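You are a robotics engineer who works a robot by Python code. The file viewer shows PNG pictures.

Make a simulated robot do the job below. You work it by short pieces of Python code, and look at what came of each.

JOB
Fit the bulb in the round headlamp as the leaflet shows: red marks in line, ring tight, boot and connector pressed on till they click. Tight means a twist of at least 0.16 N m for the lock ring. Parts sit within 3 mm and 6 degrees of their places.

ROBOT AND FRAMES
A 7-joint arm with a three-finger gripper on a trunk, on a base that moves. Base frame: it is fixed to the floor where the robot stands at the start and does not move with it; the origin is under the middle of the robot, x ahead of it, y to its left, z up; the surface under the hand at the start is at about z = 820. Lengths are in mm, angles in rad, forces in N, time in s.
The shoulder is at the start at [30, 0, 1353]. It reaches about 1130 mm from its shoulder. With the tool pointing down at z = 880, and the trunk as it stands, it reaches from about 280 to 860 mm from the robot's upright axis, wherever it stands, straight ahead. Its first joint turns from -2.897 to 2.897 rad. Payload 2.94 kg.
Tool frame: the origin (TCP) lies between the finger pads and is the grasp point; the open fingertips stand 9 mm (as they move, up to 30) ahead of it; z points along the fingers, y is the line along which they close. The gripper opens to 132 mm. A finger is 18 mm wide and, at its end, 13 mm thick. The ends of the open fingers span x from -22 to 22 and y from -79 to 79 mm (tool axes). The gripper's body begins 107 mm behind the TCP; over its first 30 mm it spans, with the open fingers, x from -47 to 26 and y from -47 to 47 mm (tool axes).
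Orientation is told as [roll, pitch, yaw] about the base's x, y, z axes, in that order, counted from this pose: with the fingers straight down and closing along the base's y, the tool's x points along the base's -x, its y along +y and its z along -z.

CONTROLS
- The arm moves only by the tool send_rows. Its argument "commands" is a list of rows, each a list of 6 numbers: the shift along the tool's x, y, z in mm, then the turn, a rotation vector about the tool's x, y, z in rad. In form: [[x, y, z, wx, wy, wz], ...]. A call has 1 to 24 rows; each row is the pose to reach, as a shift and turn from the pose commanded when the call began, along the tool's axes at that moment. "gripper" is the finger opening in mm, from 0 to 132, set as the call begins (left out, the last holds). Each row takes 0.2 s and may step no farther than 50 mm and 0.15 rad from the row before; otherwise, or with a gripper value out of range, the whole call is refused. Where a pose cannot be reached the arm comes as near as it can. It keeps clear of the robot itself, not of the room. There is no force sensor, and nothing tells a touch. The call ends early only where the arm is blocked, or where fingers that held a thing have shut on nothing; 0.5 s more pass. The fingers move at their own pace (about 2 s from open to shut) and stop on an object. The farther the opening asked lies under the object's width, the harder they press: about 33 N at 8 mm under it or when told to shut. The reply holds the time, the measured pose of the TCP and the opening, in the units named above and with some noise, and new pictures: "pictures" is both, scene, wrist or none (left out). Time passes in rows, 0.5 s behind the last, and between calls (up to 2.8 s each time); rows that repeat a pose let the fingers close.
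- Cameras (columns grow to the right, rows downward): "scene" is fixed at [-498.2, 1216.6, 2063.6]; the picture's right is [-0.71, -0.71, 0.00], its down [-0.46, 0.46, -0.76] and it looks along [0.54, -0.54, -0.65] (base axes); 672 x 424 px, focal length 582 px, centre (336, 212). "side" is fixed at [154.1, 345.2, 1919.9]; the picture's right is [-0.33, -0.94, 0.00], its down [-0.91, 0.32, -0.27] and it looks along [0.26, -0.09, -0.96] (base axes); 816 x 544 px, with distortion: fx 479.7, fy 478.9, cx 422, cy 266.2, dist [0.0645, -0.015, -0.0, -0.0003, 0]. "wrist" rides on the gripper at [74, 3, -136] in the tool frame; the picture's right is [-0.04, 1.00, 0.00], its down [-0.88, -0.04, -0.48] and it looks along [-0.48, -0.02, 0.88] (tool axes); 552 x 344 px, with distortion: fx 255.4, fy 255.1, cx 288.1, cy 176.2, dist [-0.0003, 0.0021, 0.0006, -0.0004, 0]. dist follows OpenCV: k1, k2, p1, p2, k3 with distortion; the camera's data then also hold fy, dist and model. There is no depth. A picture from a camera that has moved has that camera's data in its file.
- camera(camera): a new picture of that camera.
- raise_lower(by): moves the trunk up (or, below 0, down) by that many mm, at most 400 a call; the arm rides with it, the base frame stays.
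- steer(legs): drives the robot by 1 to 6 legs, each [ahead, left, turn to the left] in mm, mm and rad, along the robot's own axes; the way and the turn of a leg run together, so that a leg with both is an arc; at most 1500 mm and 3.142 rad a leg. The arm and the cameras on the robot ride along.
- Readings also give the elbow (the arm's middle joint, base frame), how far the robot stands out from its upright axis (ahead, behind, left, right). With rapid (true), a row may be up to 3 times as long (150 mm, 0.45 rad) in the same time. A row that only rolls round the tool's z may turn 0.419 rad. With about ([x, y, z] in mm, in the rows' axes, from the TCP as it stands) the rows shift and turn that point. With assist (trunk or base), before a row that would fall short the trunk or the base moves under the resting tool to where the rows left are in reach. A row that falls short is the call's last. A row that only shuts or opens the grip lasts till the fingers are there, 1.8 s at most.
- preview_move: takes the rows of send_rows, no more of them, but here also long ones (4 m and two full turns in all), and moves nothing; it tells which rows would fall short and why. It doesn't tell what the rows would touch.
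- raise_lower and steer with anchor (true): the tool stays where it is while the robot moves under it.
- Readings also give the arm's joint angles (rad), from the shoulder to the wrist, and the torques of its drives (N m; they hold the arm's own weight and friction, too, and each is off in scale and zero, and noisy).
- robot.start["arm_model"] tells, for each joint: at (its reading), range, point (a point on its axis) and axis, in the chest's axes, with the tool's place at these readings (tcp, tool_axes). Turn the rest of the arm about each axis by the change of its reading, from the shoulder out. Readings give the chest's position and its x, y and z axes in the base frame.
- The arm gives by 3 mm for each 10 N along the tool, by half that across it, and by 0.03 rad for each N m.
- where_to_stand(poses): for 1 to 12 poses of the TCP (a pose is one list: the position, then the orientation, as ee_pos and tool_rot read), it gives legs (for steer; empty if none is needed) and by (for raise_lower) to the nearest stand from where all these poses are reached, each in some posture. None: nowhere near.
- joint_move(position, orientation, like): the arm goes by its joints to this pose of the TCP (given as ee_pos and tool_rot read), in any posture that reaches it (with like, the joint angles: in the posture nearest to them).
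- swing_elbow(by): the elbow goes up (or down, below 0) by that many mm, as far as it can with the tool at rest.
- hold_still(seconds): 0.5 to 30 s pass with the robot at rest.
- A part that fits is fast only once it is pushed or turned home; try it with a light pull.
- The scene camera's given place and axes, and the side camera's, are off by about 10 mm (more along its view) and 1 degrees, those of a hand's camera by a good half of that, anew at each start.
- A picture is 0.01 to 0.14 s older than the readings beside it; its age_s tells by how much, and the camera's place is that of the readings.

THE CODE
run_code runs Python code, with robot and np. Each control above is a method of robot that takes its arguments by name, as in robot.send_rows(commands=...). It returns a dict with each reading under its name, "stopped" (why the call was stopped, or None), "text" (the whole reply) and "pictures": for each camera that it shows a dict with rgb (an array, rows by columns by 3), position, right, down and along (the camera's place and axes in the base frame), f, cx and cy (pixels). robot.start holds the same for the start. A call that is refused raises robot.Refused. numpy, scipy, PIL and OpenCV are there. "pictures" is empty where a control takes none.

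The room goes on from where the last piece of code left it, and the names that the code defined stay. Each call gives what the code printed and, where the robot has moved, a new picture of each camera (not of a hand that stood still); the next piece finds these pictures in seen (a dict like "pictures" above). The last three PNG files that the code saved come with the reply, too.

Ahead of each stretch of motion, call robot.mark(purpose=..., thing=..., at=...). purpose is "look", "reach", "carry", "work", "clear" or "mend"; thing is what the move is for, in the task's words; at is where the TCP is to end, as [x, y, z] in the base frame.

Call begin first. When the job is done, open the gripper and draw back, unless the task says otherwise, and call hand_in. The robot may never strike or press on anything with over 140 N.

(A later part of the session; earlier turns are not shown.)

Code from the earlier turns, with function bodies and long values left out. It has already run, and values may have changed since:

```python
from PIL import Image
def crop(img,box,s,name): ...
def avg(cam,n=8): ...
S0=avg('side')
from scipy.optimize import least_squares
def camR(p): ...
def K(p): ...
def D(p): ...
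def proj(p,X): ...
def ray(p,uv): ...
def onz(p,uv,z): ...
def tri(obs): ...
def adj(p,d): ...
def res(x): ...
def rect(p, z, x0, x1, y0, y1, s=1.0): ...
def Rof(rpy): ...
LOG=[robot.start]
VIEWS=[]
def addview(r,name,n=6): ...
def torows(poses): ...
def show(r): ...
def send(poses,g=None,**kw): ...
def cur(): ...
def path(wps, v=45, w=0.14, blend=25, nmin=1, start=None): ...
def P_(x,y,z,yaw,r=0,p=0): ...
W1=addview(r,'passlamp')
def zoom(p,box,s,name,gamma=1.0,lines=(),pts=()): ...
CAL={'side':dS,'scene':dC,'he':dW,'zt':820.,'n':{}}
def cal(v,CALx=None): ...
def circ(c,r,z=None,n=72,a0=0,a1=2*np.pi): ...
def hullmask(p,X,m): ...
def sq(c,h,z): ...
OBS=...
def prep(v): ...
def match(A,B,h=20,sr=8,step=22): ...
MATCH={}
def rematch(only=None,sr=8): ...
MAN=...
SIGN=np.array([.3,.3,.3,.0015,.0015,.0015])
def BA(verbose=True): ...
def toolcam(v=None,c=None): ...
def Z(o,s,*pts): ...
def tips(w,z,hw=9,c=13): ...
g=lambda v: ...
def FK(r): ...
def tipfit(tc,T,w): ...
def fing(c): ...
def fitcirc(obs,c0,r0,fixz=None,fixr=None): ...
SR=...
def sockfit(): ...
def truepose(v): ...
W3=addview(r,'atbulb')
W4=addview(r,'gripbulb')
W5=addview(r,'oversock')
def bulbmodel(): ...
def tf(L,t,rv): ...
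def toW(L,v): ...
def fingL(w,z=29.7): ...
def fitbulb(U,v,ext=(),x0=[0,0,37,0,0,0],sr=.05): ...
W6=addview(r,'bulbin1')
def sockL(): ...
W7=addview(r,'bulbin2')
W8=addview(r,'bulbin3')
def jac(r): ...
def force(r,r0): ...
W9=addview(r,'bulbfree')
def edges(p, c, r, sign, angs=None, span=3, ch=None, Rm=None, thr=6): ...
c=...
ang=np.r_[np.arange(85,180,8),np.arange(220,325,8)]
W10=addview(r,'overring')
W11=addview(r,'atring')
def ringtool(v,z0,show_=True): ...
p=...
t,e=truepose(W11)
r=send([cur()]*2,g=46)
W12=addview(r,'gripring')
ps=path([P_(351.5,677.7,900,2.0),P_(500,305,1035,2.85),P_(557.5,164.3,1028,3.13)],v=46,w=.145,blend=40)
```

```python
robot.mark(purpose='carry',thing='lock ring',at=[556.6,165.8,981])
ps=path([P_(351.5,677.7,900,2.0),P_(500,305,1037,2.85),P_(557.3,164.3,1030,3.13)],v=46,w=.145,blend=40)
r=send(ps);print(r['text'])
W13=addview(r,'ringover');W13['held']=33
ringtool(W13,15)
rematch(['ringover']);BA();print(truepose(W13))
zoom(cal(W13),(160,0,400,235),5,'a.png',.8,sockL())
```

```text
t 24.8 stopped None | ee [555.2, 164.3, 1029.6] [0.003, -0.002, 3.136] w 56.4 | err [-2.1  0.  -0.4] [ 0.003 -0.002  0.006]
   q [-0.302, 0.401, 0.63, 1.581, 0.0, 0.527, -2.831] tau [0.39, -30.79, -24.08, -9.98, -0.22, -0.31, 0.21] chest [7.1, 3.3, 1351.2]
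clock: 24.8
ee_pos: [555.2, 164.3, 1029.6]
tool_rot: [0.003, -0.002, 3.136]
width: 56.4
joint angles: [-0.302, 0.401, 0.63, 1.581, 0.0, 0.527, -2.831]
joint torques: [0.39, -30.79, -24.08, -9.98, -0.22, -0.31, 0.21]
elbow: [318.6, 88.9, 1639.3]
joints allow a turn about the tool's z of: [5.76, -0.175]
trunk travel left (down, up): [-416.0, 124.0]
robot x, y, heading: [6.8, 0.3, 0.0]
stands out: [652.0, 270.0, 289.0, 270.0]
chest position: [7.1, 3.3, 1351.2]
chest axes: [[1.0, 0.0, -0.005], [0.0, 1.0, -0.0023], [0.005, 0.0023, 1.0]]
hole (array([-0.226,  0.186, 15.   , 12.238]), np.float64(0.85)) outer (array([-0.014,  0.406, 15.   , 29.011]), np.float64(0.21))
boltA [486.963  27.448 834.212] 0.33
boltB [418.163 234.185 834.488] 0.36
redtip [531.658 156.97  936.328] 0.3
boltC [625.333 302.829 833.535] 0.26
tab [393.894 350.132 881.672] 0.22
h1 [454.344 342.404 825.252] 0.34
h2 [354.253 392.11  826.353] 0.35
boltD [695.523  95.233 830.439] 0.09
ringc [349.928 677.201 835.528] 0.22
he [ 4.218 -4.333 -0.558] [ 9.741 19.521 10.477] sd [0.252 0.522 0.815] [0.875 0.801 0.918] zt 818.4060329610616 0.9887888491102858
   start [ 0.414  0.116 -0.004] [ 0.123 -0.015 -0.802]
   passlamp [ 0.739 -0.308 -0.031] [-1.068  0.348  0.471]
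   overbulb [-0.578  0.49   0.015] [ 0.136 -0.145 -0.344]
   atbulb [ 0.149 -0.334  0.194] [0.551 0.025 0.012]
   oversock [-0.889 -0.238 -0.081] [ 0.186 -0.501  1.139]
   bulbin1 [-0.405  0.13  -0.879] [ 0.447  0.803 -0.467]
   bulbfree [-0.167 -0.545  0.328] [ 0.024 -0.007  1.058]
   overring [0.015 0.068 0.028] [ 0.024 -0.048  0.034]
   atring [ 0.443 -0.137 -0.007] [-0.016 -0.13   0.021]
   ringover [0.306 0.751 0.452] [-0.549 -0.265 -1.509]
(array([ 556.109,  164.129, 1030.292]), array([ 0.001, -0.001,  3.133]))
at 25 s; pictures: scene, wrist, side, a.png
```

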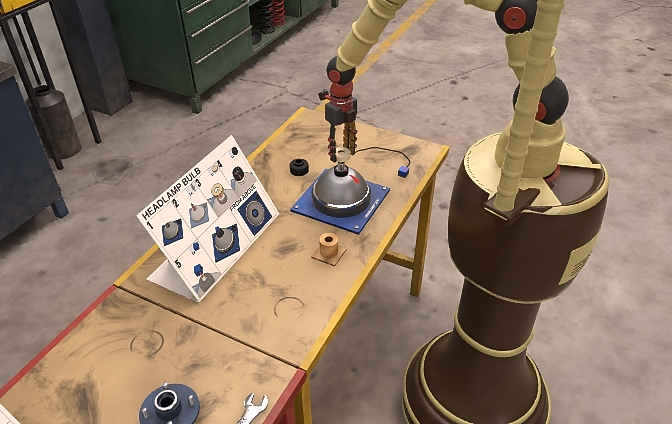

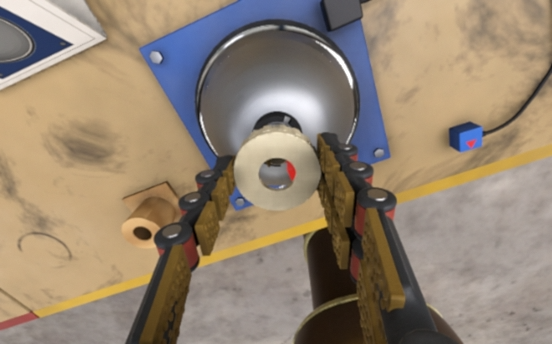

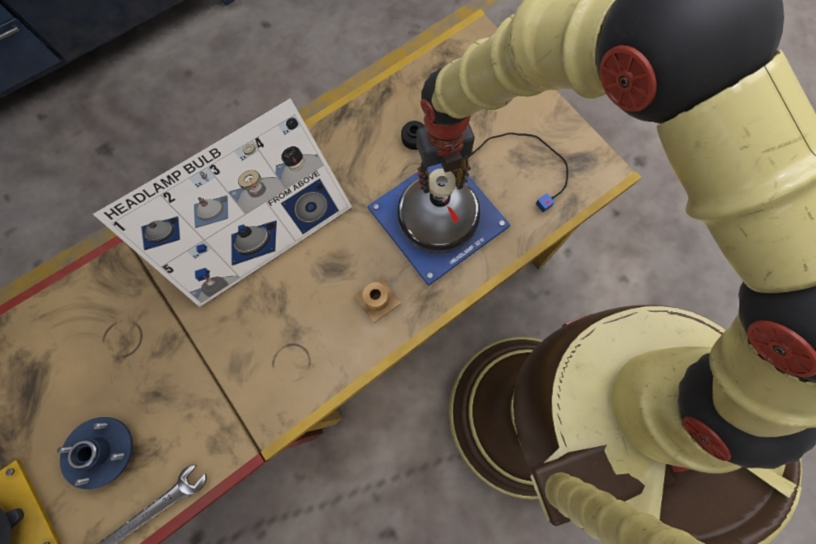

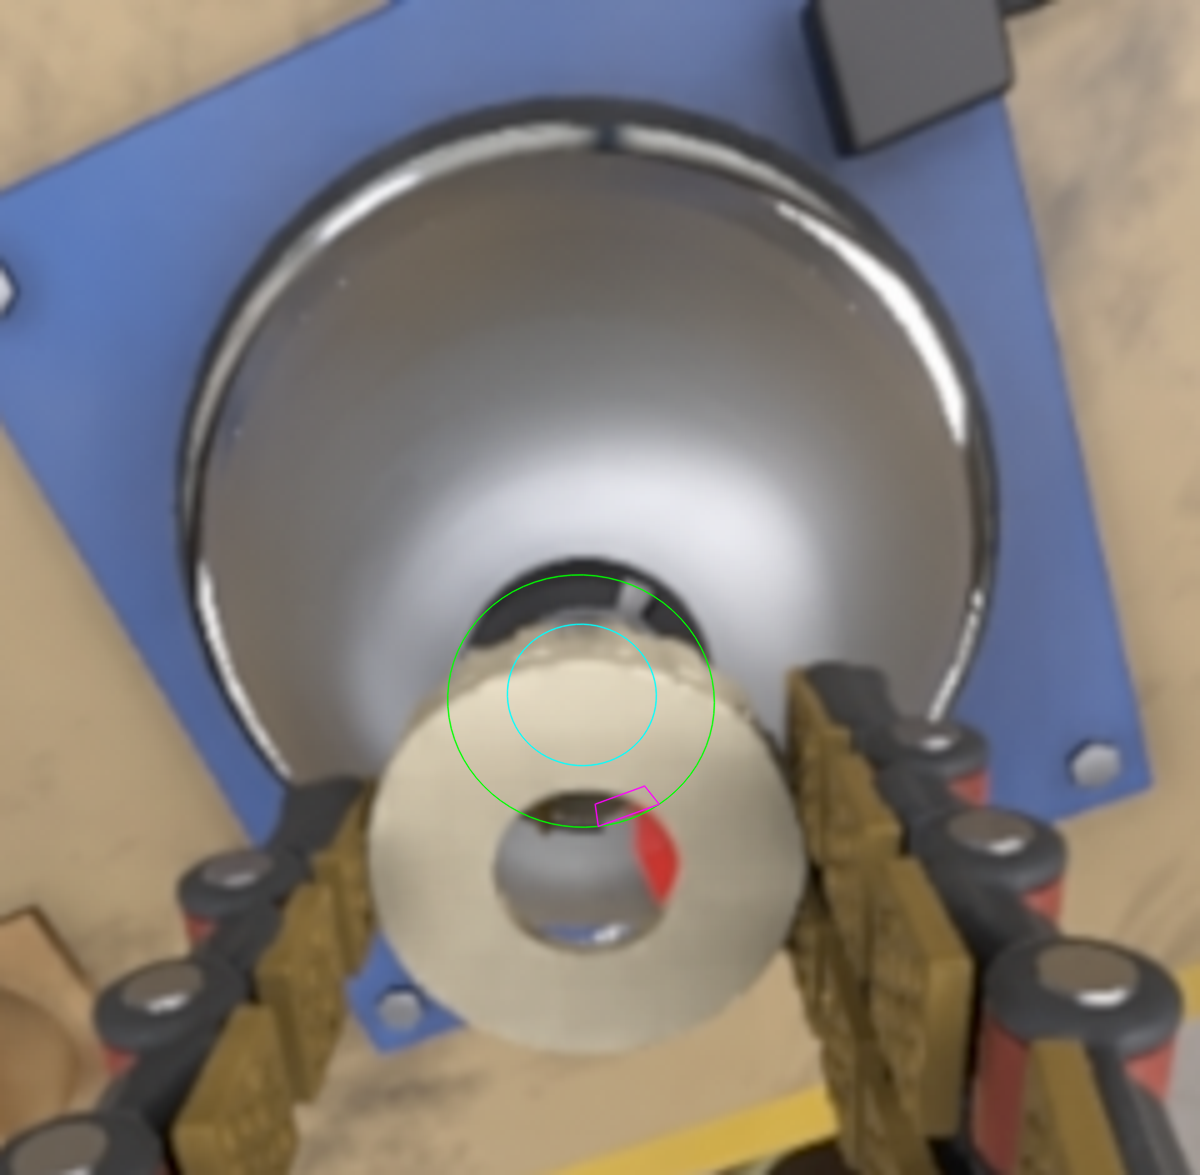

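```python
FL9=edges(cal(W9),[556.4,165.3,949.5],18,-1,ang)
def upd():
    a=fitcirc([(cal(W9),FL9)],[556,166,949.5],18,fixz=949.5)[0]
    b=fitcirc([(cal(v),u) for v,u in SR],[557,166,950],23)[0]
    return a,b
print(upd())
ob2=[]
for v,an in((W1,np.arange(130,270,8)),(W5,np.arange(130,270,8)),(W6,np.arange(150,270,8)),(W9,np.arange(140,260,8)),(W13,np.arange(-55,55,5)),(S0,np.arange(90,220,10))):
    p=cal(v); ob2.append((p,edges(p,[556.3,165.2,937],22,1,an,span=4)))
print('neck base',fitcirc(ob2,[556.3,165.2,937],22))
print(ringtool(W13,14.8),toolcam()['position'],fing(CAL))
```

```text
(array([556.746, 165.214, 949.5  ,  18.212]), array([555.892, 165.002, 953.146,  23.476]))
neck base (array([555.916, 165.138, 937.223,  23.149]), np.float64(0.14))
hole (array([ 0.194, -0.153, 14.8  , 12.213]), np.float64(0.85)) outer (array([ 0.398,  0.081, 14.8  , 28.966]), np.float64(0.2))
(array([ 0.194, -0.153, 14.8  , 12.213]), array([ 0.398,  0.081, 14.8  , 28.966])) [  77.889    7.212 -134.605] [ 0.827 -0.665  0.237 -0.179  0.905 -0.845  0.264]
at 25 s; pictures: none, as the robot has not moved
```

```python
SOCK=np.array([556.0,165.1,952.9])
r=send(path([P_(557.5,164.7,1020,3.13),P_(557.5,164.7,984.5,3.13)],v=10,blend=3))
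W14=addview(r,'ringlow');W14['held']=33
ringtool(W14,14.8)
rematch(['ringlow']);BA(False);print(truepose(W14),force(LOG[-1],LOG[-2]))
zoom(cal(W14),(210,95,350,225),8,'a.png',.8,[circ([556.3,165.1,977],10.2)])
```

```text
t 26.4 stopped None | ee [555.2, 164.8, 986.6] [0.001, -0.002, 3.134] w 56.4 | err [-2.3  0.1  2.1] [ 0.001 -0.002  0.004]
   q [-0.302, 0.473, 0.658, 1.545, 0.003, 0.463, -2.834] tau [0.79, -31.8, -23.82, -9.47, -0.2, -0.26, 0.16] chest [7.3, 3.5, 1351.2]
hole (array([-0.144, -0.145, 14.8  , 12.611]), np.float64(0.81)) outer (array([ 0.39 ,  0.264, 14.8  , 29.044]), np.float64(0.37))
(array([556.214, 163.827, 986.896]), array([ 0.   , -0.003,  3.133])) (array([-1.893, -1.355,  2.947]), array([ 0.02,  0.05, -0.05]))
at 26 s; pictures: scene, wrist, side, a.png
```

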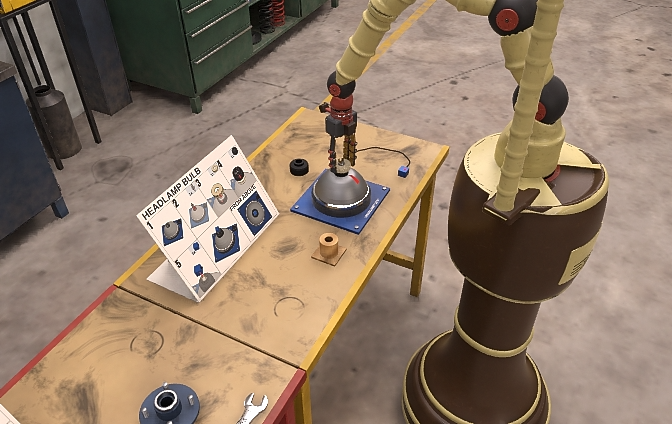

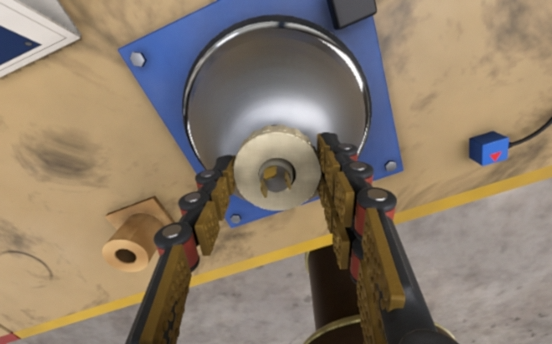

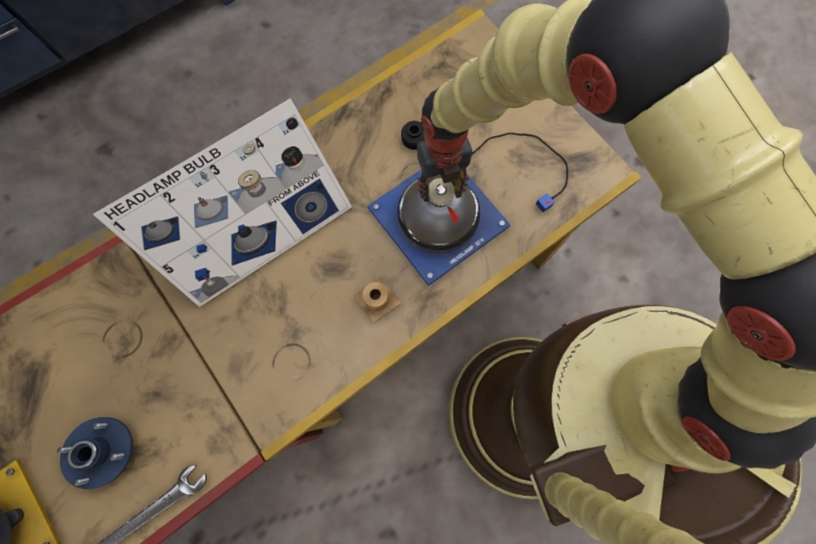

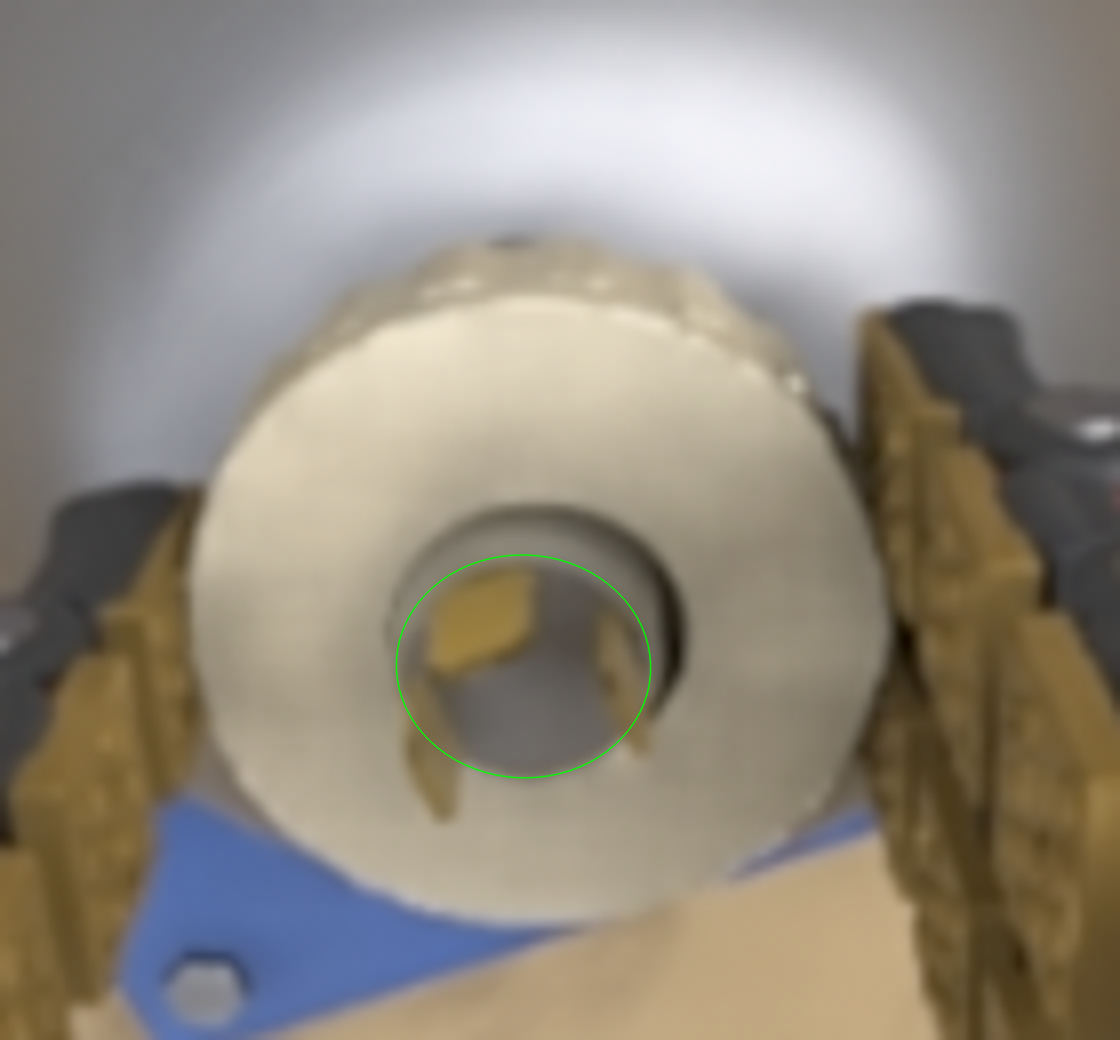

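```python
RFREE=LOG[-1]
r=send([P_(557.0,166.4,983,3.13),P_(557.0,166.4,980,3.13),P_(557.0,166.4,976.5,3.13)])
def locate(v,held=None,refs=('side','passlamp','oversock','bulbin1','start','ringover')):
    # pose of one view against the fixed table map
    v['skip']=True
    if held: v['held']=held
    vs={u['name']:u for u in [S0]+VIEWS}; B=prep(v); X=[];U=[]
    for n in refs:
        if n not in PREP: PREP[n]=prep(vs[n])
        m=match(PREP[n],B)
        if len(m)>1: X.append(onz(PREP[n][0],m[:,:2],CAL['zt']));U.append(m[:,2:])
    X=np.vstack(X);U=np.vstack(U)
    def f(x):
        CAL['n'][v['name']]=x; return np.r_[x/SIGN,((onz(cal(v),U,CAL['zt'])-X)[:,:2]/.5).ravel()]
    s=least_squares(f,np.zeros(6),x_scale='jac',loss='soft_l1');f(s.x)
    t,e=truepose(v);print('   located',len(X),t,e,'F',force(LOG[-1],RFREE)); return t,e
PREP={}
W15=addview(r,'ringon');locate(W15,33);ringtool(W15,14.8)
zoom(cal(W15),(210,95,350,225),8,'a.png',.8,[circ([556.3,165.1,977],10.2)])
```

```text
t 27.2 stopped None | ee [556.2, 165.5, 981.6] [0.002, -0.006, 3.131] w 56.4 | err [-0.8 -0.9  5.1] [ 0.002 -0.006  0.001]
   q [-0.305, 0.487, 0.66, 1.536, 0.0, 0.459, -2.826] tau [-1.64, -29.42, -21.79, -8.37, 0.06, -0.63, 0.21] chest [7.3, 3.0, 1351.3]
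   located 107 [556.102 165.269 980.623] [ 0.002 -0.003  3.133] F (array([-1.617,  4.156, -4.179]), array([ 0.26, -0.37,  0.05]))
hole (array([-0.705,  0.092, 14.8  , 12.766]), np.float64(0.72)) outer (array([-0.041,  0.147, 14.8  , 29.005]), np.float64(0.15))
at 27 s; pictures: scene, wrist, side, a.png
```

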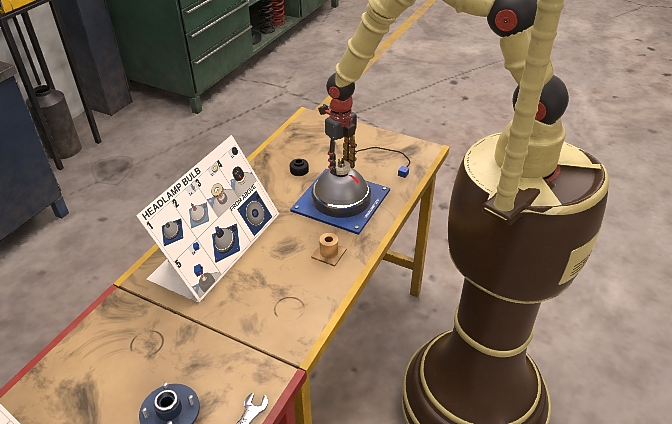

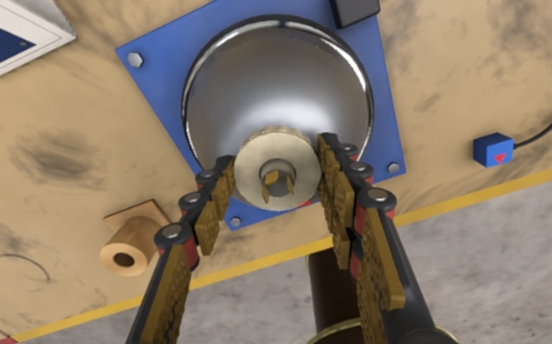

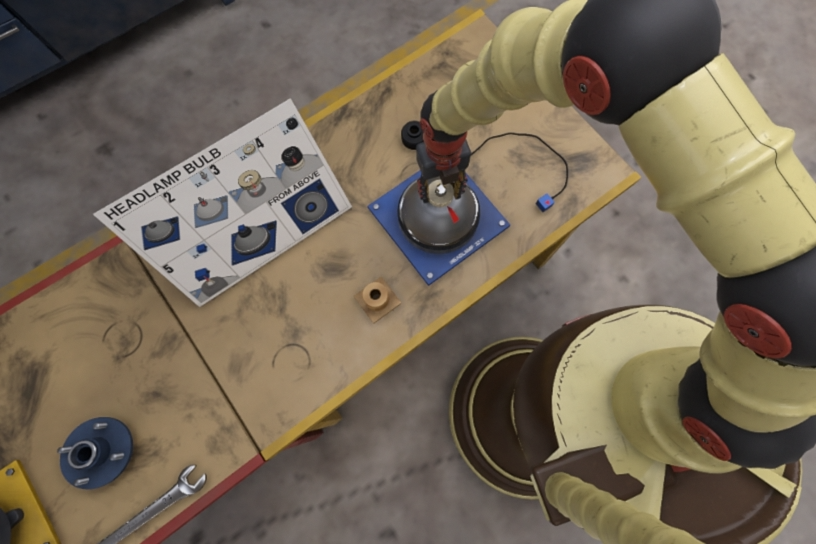

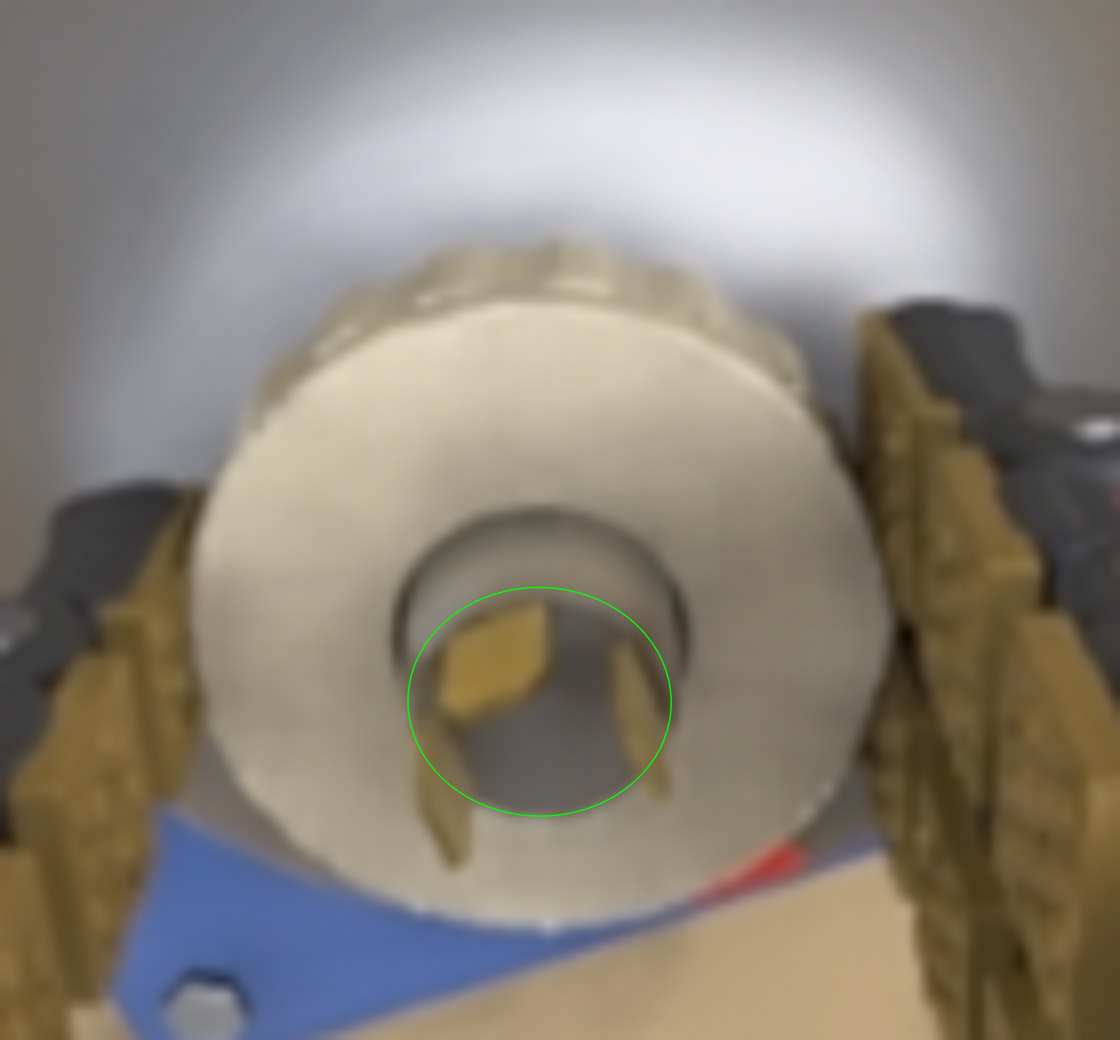

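```python
robot.mark(purpose='work',thing='lock ring',at=[556,165.2,976])
def turn(dyaw,z,xy=None,w=0.36):
    a=cur(); b=a.copy(); b[5]+=dyaw; b[2]=z
    if xy is not None: b[:2]=xy
    try: return send(path([b],w=w))
    except robot.Refused as e:
        print('refused',e); return None
r=turn(-2.8,975.2,(557.1,165.8))
if r:
    W16=addview(r,'turn1');locate(W16,33);ringtool(W16,14.8)
    zoom(cal(W16),(210,95,350,225),8,'a.png',.8,[circ([556.3,165.1,977],10.2)])
```

```text
t 29.6 stopped None | ee [556.1, 165.4, 978.1] [-0.001, 0.005, 0.334] w 56.4 | err [-1.  -0.4  2.9] [-0.001  0.005  0.004]
   q [-0.305, 0.49, 0.665, 1.527, 0.0, 0.461, -0.026] tau [-2.82, -30.19, -23.4, -10.22, 0.44, -1.2, 0.1] chest [6.1, 0.9, 1351.2]
   located 185 [556.202 165.069 979.175] [-0.     0.006  0.336] F (array([ 0.904,  7.202, -4.926]), array([ 0.64, -0.94, -0.06]))
hole (array([-0.636, -0.287, 14.8  , 12.705]), np.float64(0.74)) outer (array([ 0.05 , -0.085, 14.8  , 28.937]), np.float64(0.16))
at 30 s; pictures: scene, wrist, side, a.png
```

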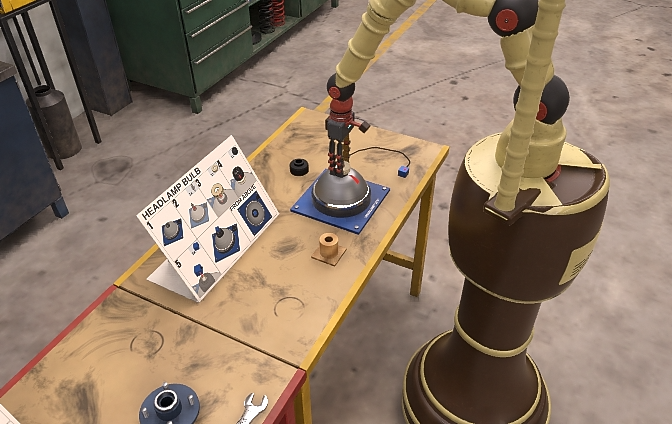

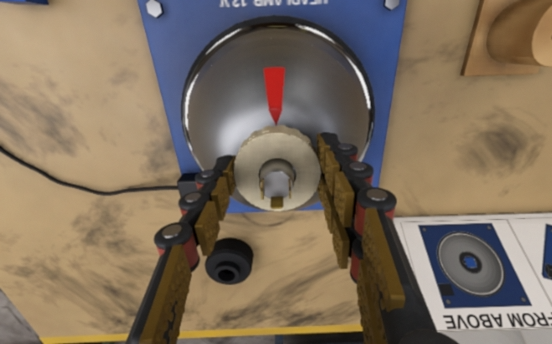

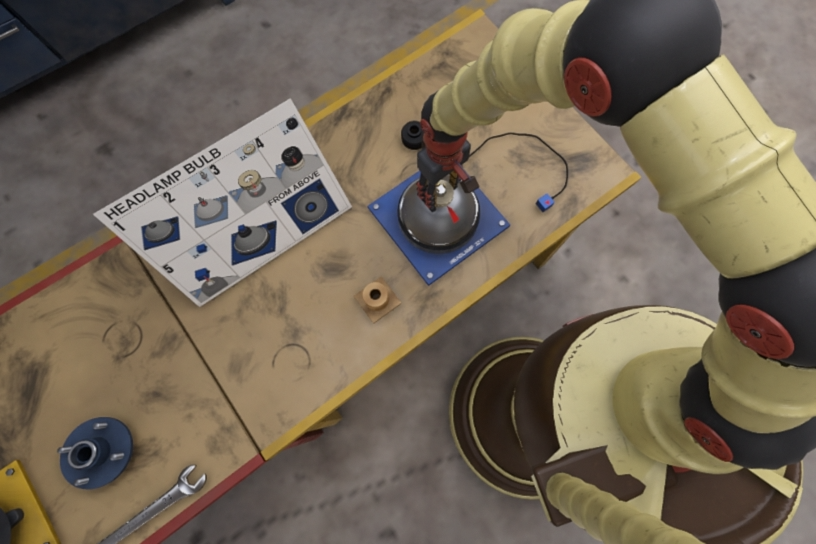

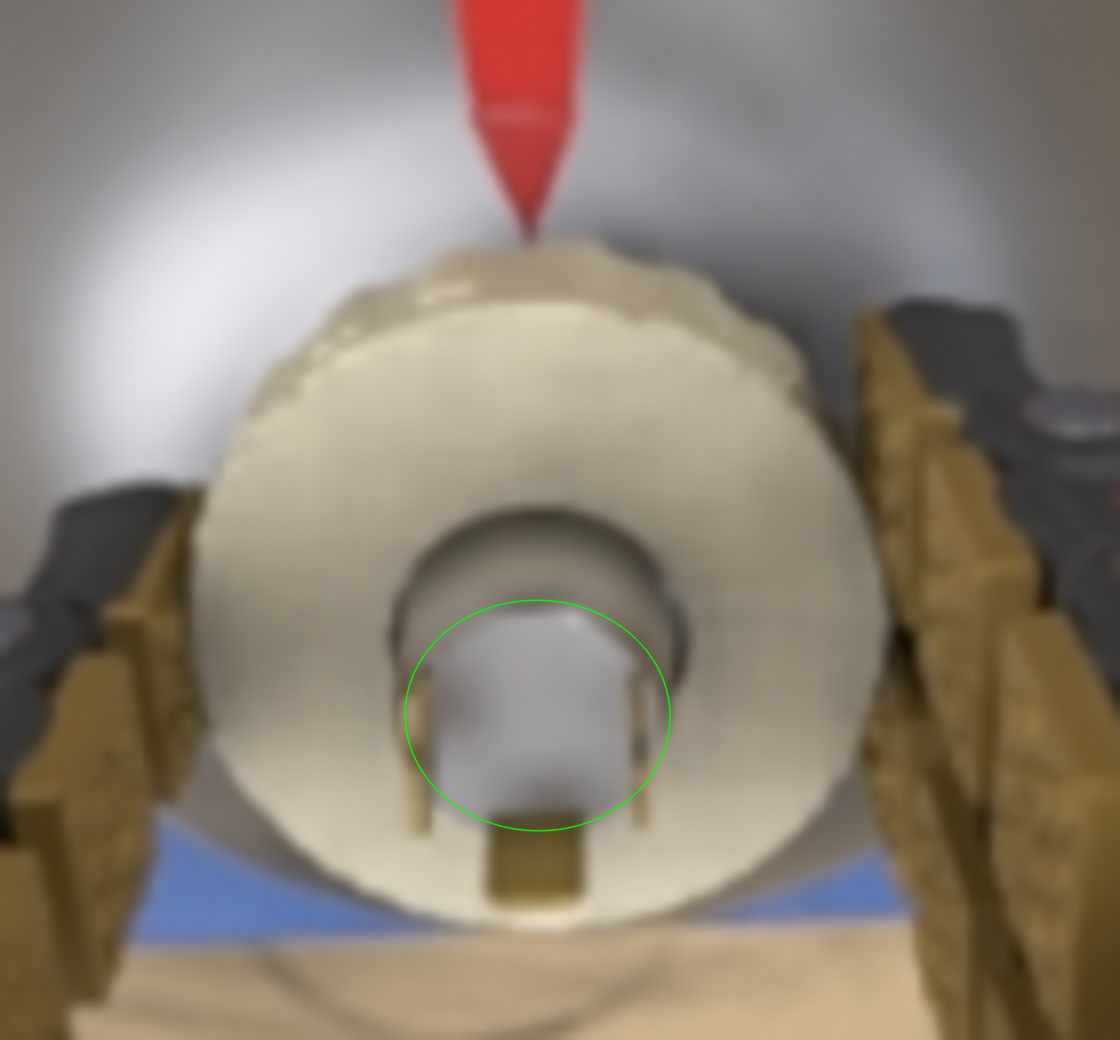

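```python
def turn(dyaw,z,xy=None,w=0.38,g=None):
    b=cur(); b[5]+=dyaw; b[2]=z
    if xy is not None: b[:2]=xy
    return send(path([b],w=w),g=g)
def look(r,name,z0=14.8):
    v=addview(r,name);locate(v,33);ringtool(v,z0)
    zoom(cal(v),(210,95,350,225),8,'a.png',.8,[circ([556.3,165.1,977],10.2)]);return v
r=turn(-2.85,974.2,(557.0,165.0),g=53)
W17=look(r,'turn2')
```

```text
t 32.0 stopped None | ee [555.8, 164.6, 977.1] [-0.005, -0.002, -2.519] w 56.4 | err [-1.2 -0.4  2.9] [-0.005 -0.002  0.001]
   q [-0.302, 0.489, 0.668, 1.529, 0.009, 0.452, 2.815] tau [0.48, -29.01, -22.59, -8.85, -0.22, -0.21, 0.13] chest [5.9, 2.8, 1351.2]
   located 108 [556.358 164.924 977.472] [-0.004 -0.    -2.516] F (array([ 1.175,  0.955, -5.574]), array([-0.02,  0.05, -0.03]))
hole (array([-0.89 ,  0.043, 14.8  , 12.724]), np.float64(1.37)) outer (array([-0.223, -0.143, 14.8  , 28.985]), np.float64(0.2))
at 32 s; pictures: scene, wrist, side, a.png
```

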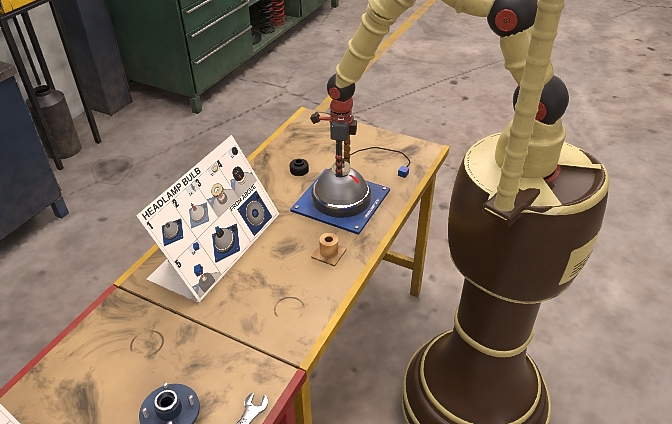

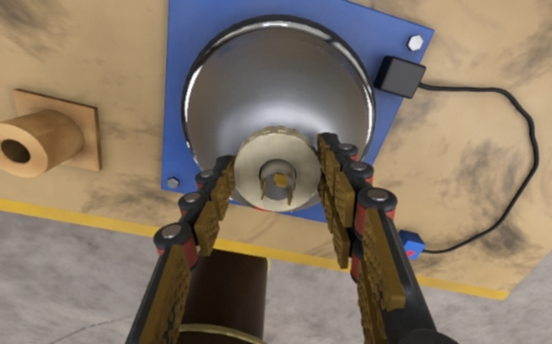

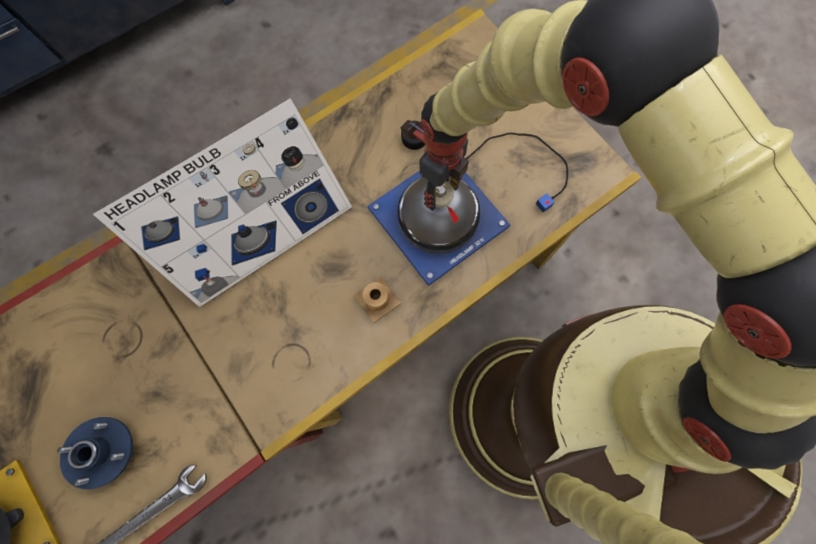

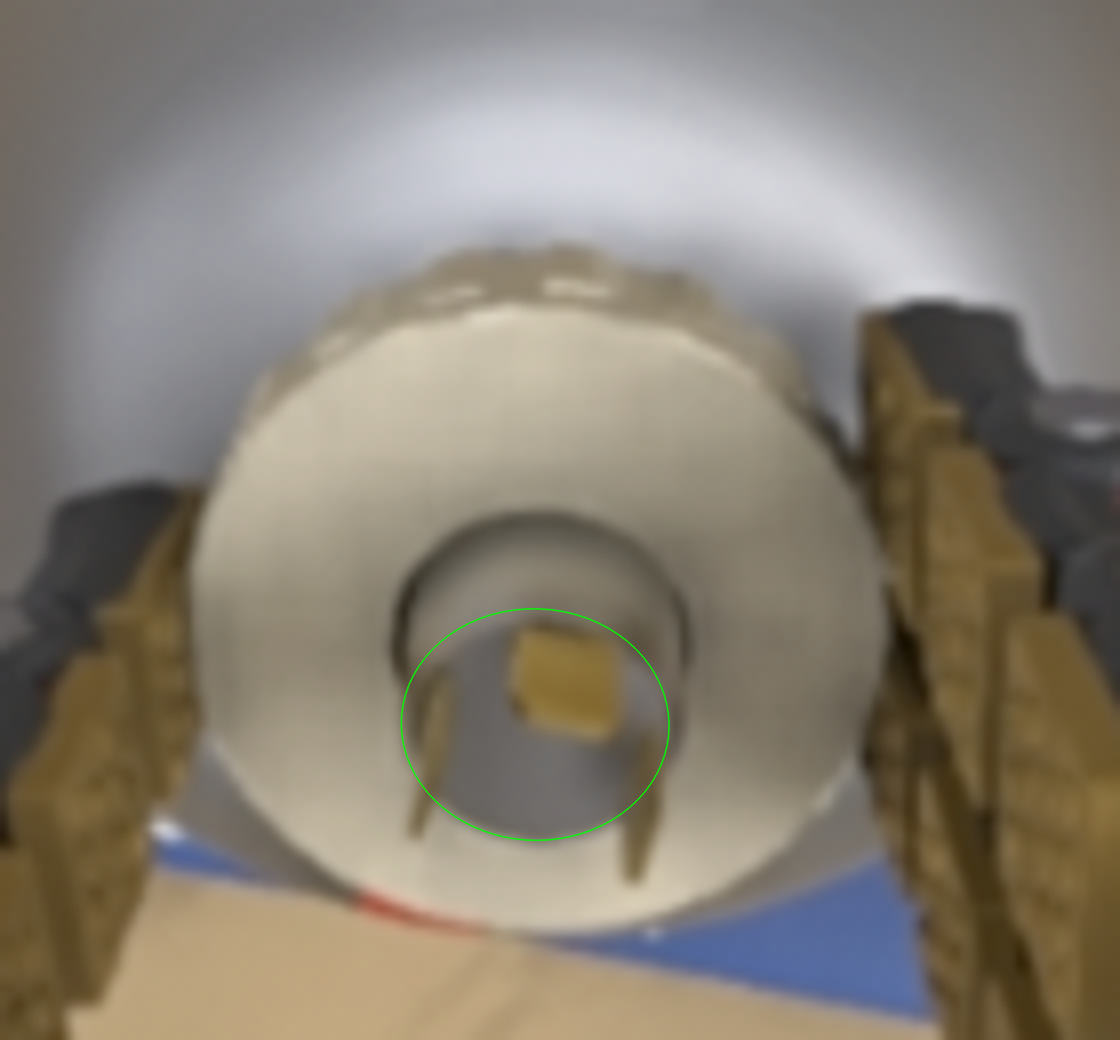

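```python
def rewind(z,yaw=3.13):
    b=cur(); b[5]=yaw; b[2]=z
    ps=[cur()]+path([b],w=0.41)
    print(len(ps),robot.preview_move(commands=torows(ps))['text'],np.round(torows(ps)[-1],3))
    return send(ps,g=70)
r=rewind(975.0)
W18=look(r,'rew1')
```

```text
17 every row is in reach [ 0.    0.   -0.8  -0.   -0.   -5.65]
t 36.4 stopped None | ee [555.8, 164.7, 976.9] [0.0, -0.004, 3.135] w 69.9 | err [-1.2 -0.3  1.9] [ 0.    -0.004  0.005]
   q [-0.305, 0.487, 0.672, 1.525, -0.002, 0.454, -2.829] tau [0.13, -30.84, -23.94, -9.31, -0.29, -0.17, 0.16] chest [6.4, 2.9, 1351.1]
   located 93 [555.977 165.469 977.295] [ 0.002 -0.002  3.136] F (array([ 0.422,  1.395, -1.819]), array([-0.09,  0.09,  0.  ]))
hole (array([-1.327,  0.234, 14.8  , 13.118]), np.float64(0.72)) outer (array([-0.165,  0.344, 14.8  , 29.138]), np.float64(0.58))
at 36 s; pictures: scene, wrist, side, a.png
```

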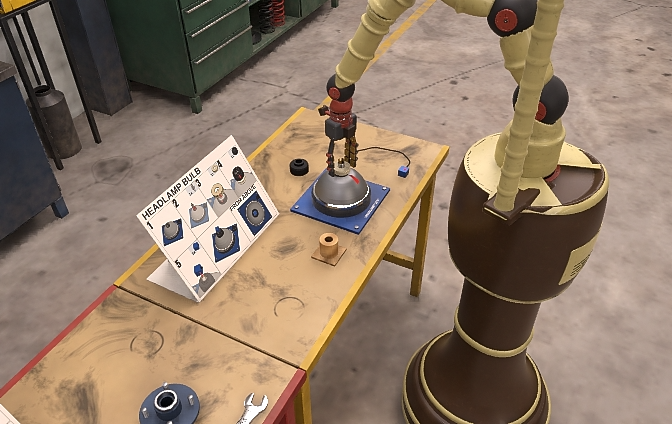

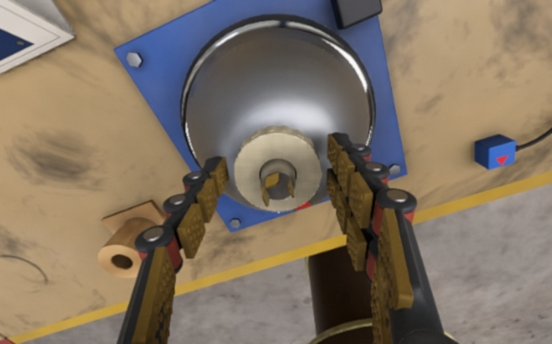

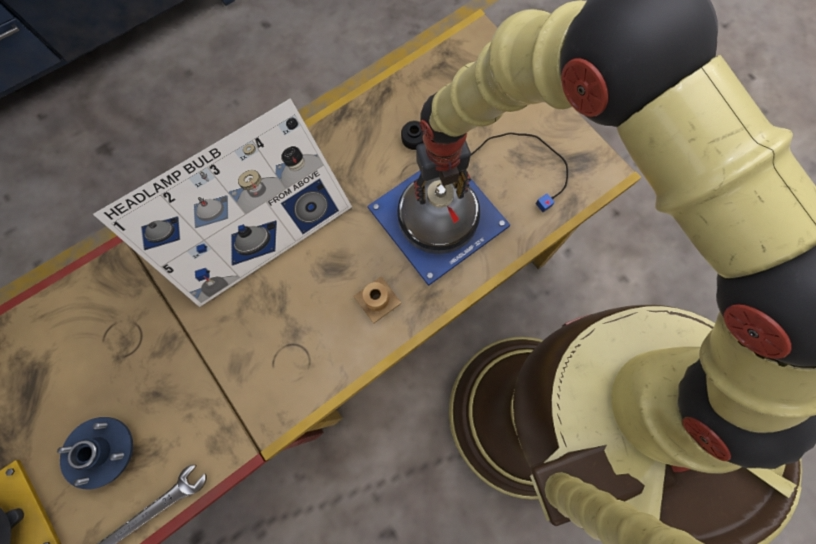

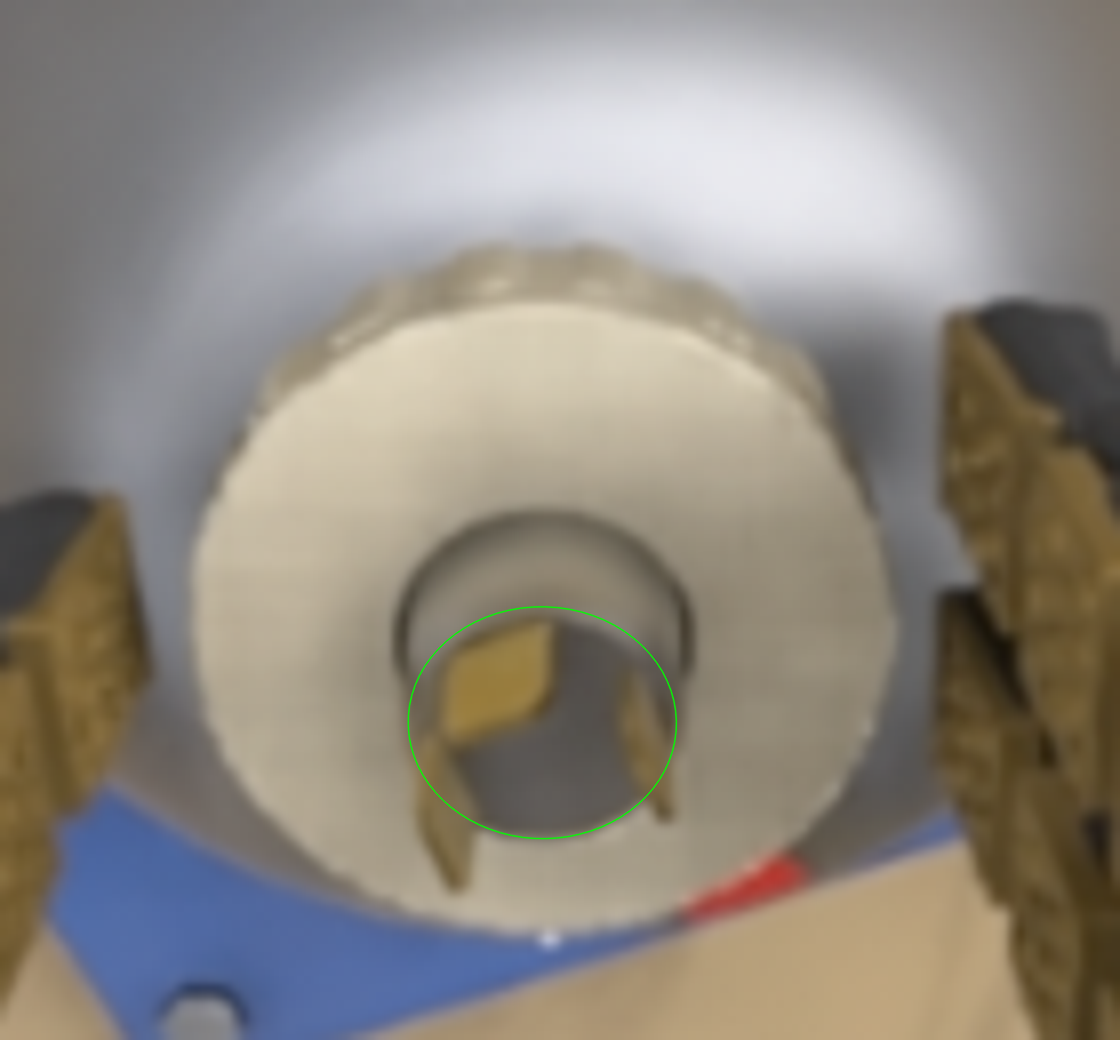

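```python
def stroke(segs,g=53):
    for i,d in enumerate(segs):
        b=cur(); b[5]-=d; b[2]-=d*3/(2*np.pi)
        ps=path([b],w=.38)
        r=send(([cur()] if i==0 and g else [])+ps,g=g if i==0 else None)
        if r['stopped'] or abs(r['joint torques'][6]-0.15)>0.13: break
    return r
r=stroke([2.4,1.7,1.55])
W19=look(r,'turn3')
```

```text
t 39.2 stopped None | ee [556.5, 163.8, 974.8] [0.0, 0.003, 0.727] w 56.2 | err [-0.5   -1.2    0.946] [ 0.     0.003 -0.003]
   q [-0.305, 0.496, 0.66, 1.538, -0.002, 0.445, -0.421] tau [1.53, -31.25, -23.36, -8.29, -0.25, 0.4, 0.16] chest [7.9, 2.8, 1352.8]
t 41.5 stopped None | ee [556.5, 165.9, 974.2] [-0.003, -0.001, -0.969] w 55.6 | err [-0.5    0.9    1.158] [-0.003 -0.001  0.001]
   q [-0.305, 0.496, 0.663, 1.536, -0.009, 0.443, 1.283] tau [-0.07, -35.58, -26.9, -10.77, -0.3, -0.32, 0.14] chest [7.4, 2.9, 1352.8]
t 43.1 stopped None | ee [556.7, 165.8, 974.5] [0.002, 0.0, -2.525] w 55.6 | err [-0.3    0.8    2.198] [ 0.002  0.    -0.005]
   q [-0.305, 0.49, 0.67, 1.534, -0.002, 0.442, 2.833] tau [-0.85, -34.43, -25.69, -9.95, 0.12, -0.24, 0.14] chest [8.2, 2.5, 1352.8]
   located 108 [556.388 164.759 974.511] [ 0.001 -0.    -2.523] F (array([-2.049,  2.523,  5.676]), array([ 0.32,  0.02, -0.02]))
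hole (array([-0.253, -0.225, 14.8  , 12.398]), np.float64(1.35)) outer (array([-0.261, -0.239, 14.8  , 29.112]), np.float64(0.31))
at 43 s; pictures: scene, wrist, side, a.png
```

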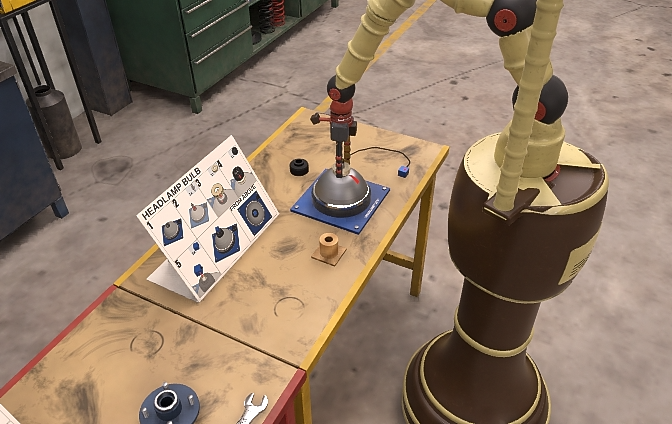

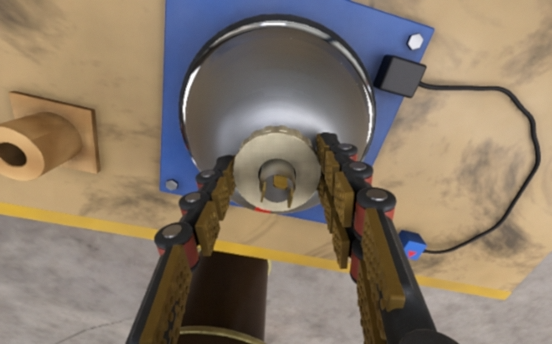

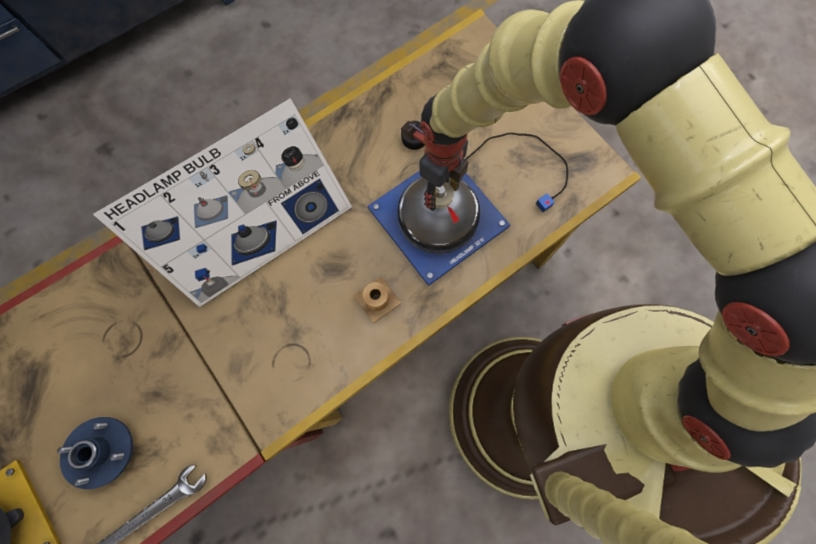

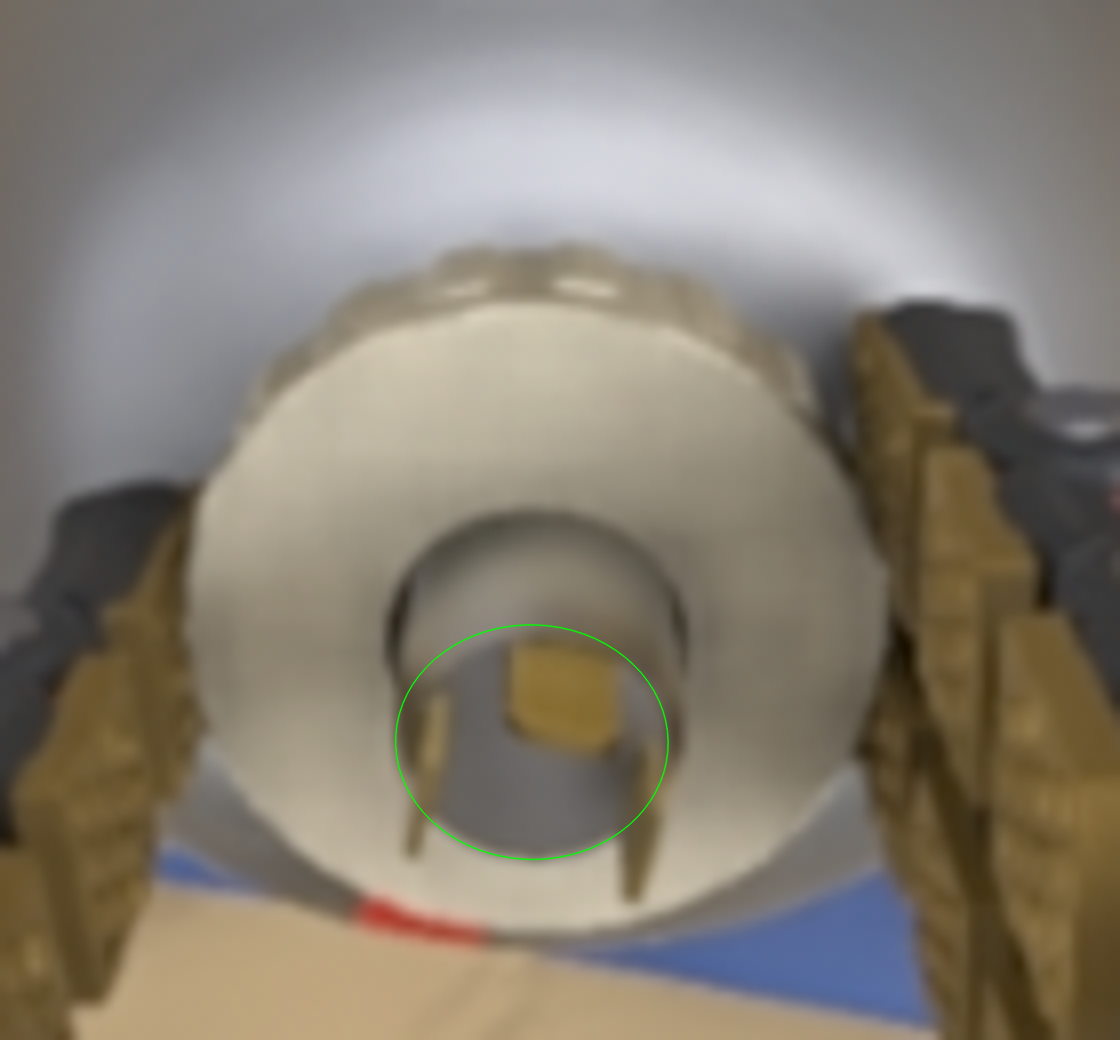

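```python
r=rewind(972.5)
W20=addview(r,'rew2');W20['skip']=True
def stroke(segs,g=53):
    out=[]
    for i,d in enumerate(segs):
        b=cur(); b[5]-=d; b[2]-=d*3.1/(2*np.pi)
        ps=path([b],w=.38)
        r=send(([cur()] if i==0 and g else [])+ps,g=g if i==0 else None)
        v=addview(r,'s%d'%len(VIEWS));v['skip']=True;out.append(v)
        if r['stopped'] or abs(r['joint torques'][6]-0.15)>0.10: break
    return out
vs=stroke([1.5,1.0,1.0])
for v in vs: locate(v,33)
Image.fromarray(np.vstack([zoom(v,(225,115,330,150),10,None,1.2) for v in [W20]+vs])).save('b.png')
zoom(cal(vs[-1]),(210,95,350,225),8,'a.png',.8,[circ([556.3,165.1,977],10.2)]);
```

```text
17 every row is in reach [ 0.     0.    -0.198 -0.    -0.    -5.65 ]
t 48.1 stopped None | ee [552.8, 165.8, 975.0] [0.001, -0.003, 3.132] w 70.6 | err [-4.2  0.8  2.5] [ 0.001 -0.003  0.002]
   q [-0.305, 0.487, 0.675, 1.529, -0.002, 0.447, -2.826] tau [0.06, -31.31, -23.74, -9.17, -0.35, -0.35, 0.21] chest [6.4, 1.8, 1351.6]
t 50.8 stopped None | ee [555.5, 164.9, 973.3] [0.0, -0.004, 1.634] w 56.5 | err [-1.5  -0.1   1.54] [ 0.    -0.004  0.004]
   q [-0.302, 0.501, 0.653, 1.543, 0.009, 0.438, -1.339] tau [0.24, -31.56, -22.51, -8.15, -0.03, 0.08, 0.43] chest [6.8, 1.9, 1351.7]
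   located 18 [556.247 164.482 974.481] [-0.001 -0.003  1.634] F (array([-2.943,  0.136,  1.177]), array([0.17, 0.34, 0.27]))
at 51 s; pictures: scene, wrist, side, b.png, a.png
```

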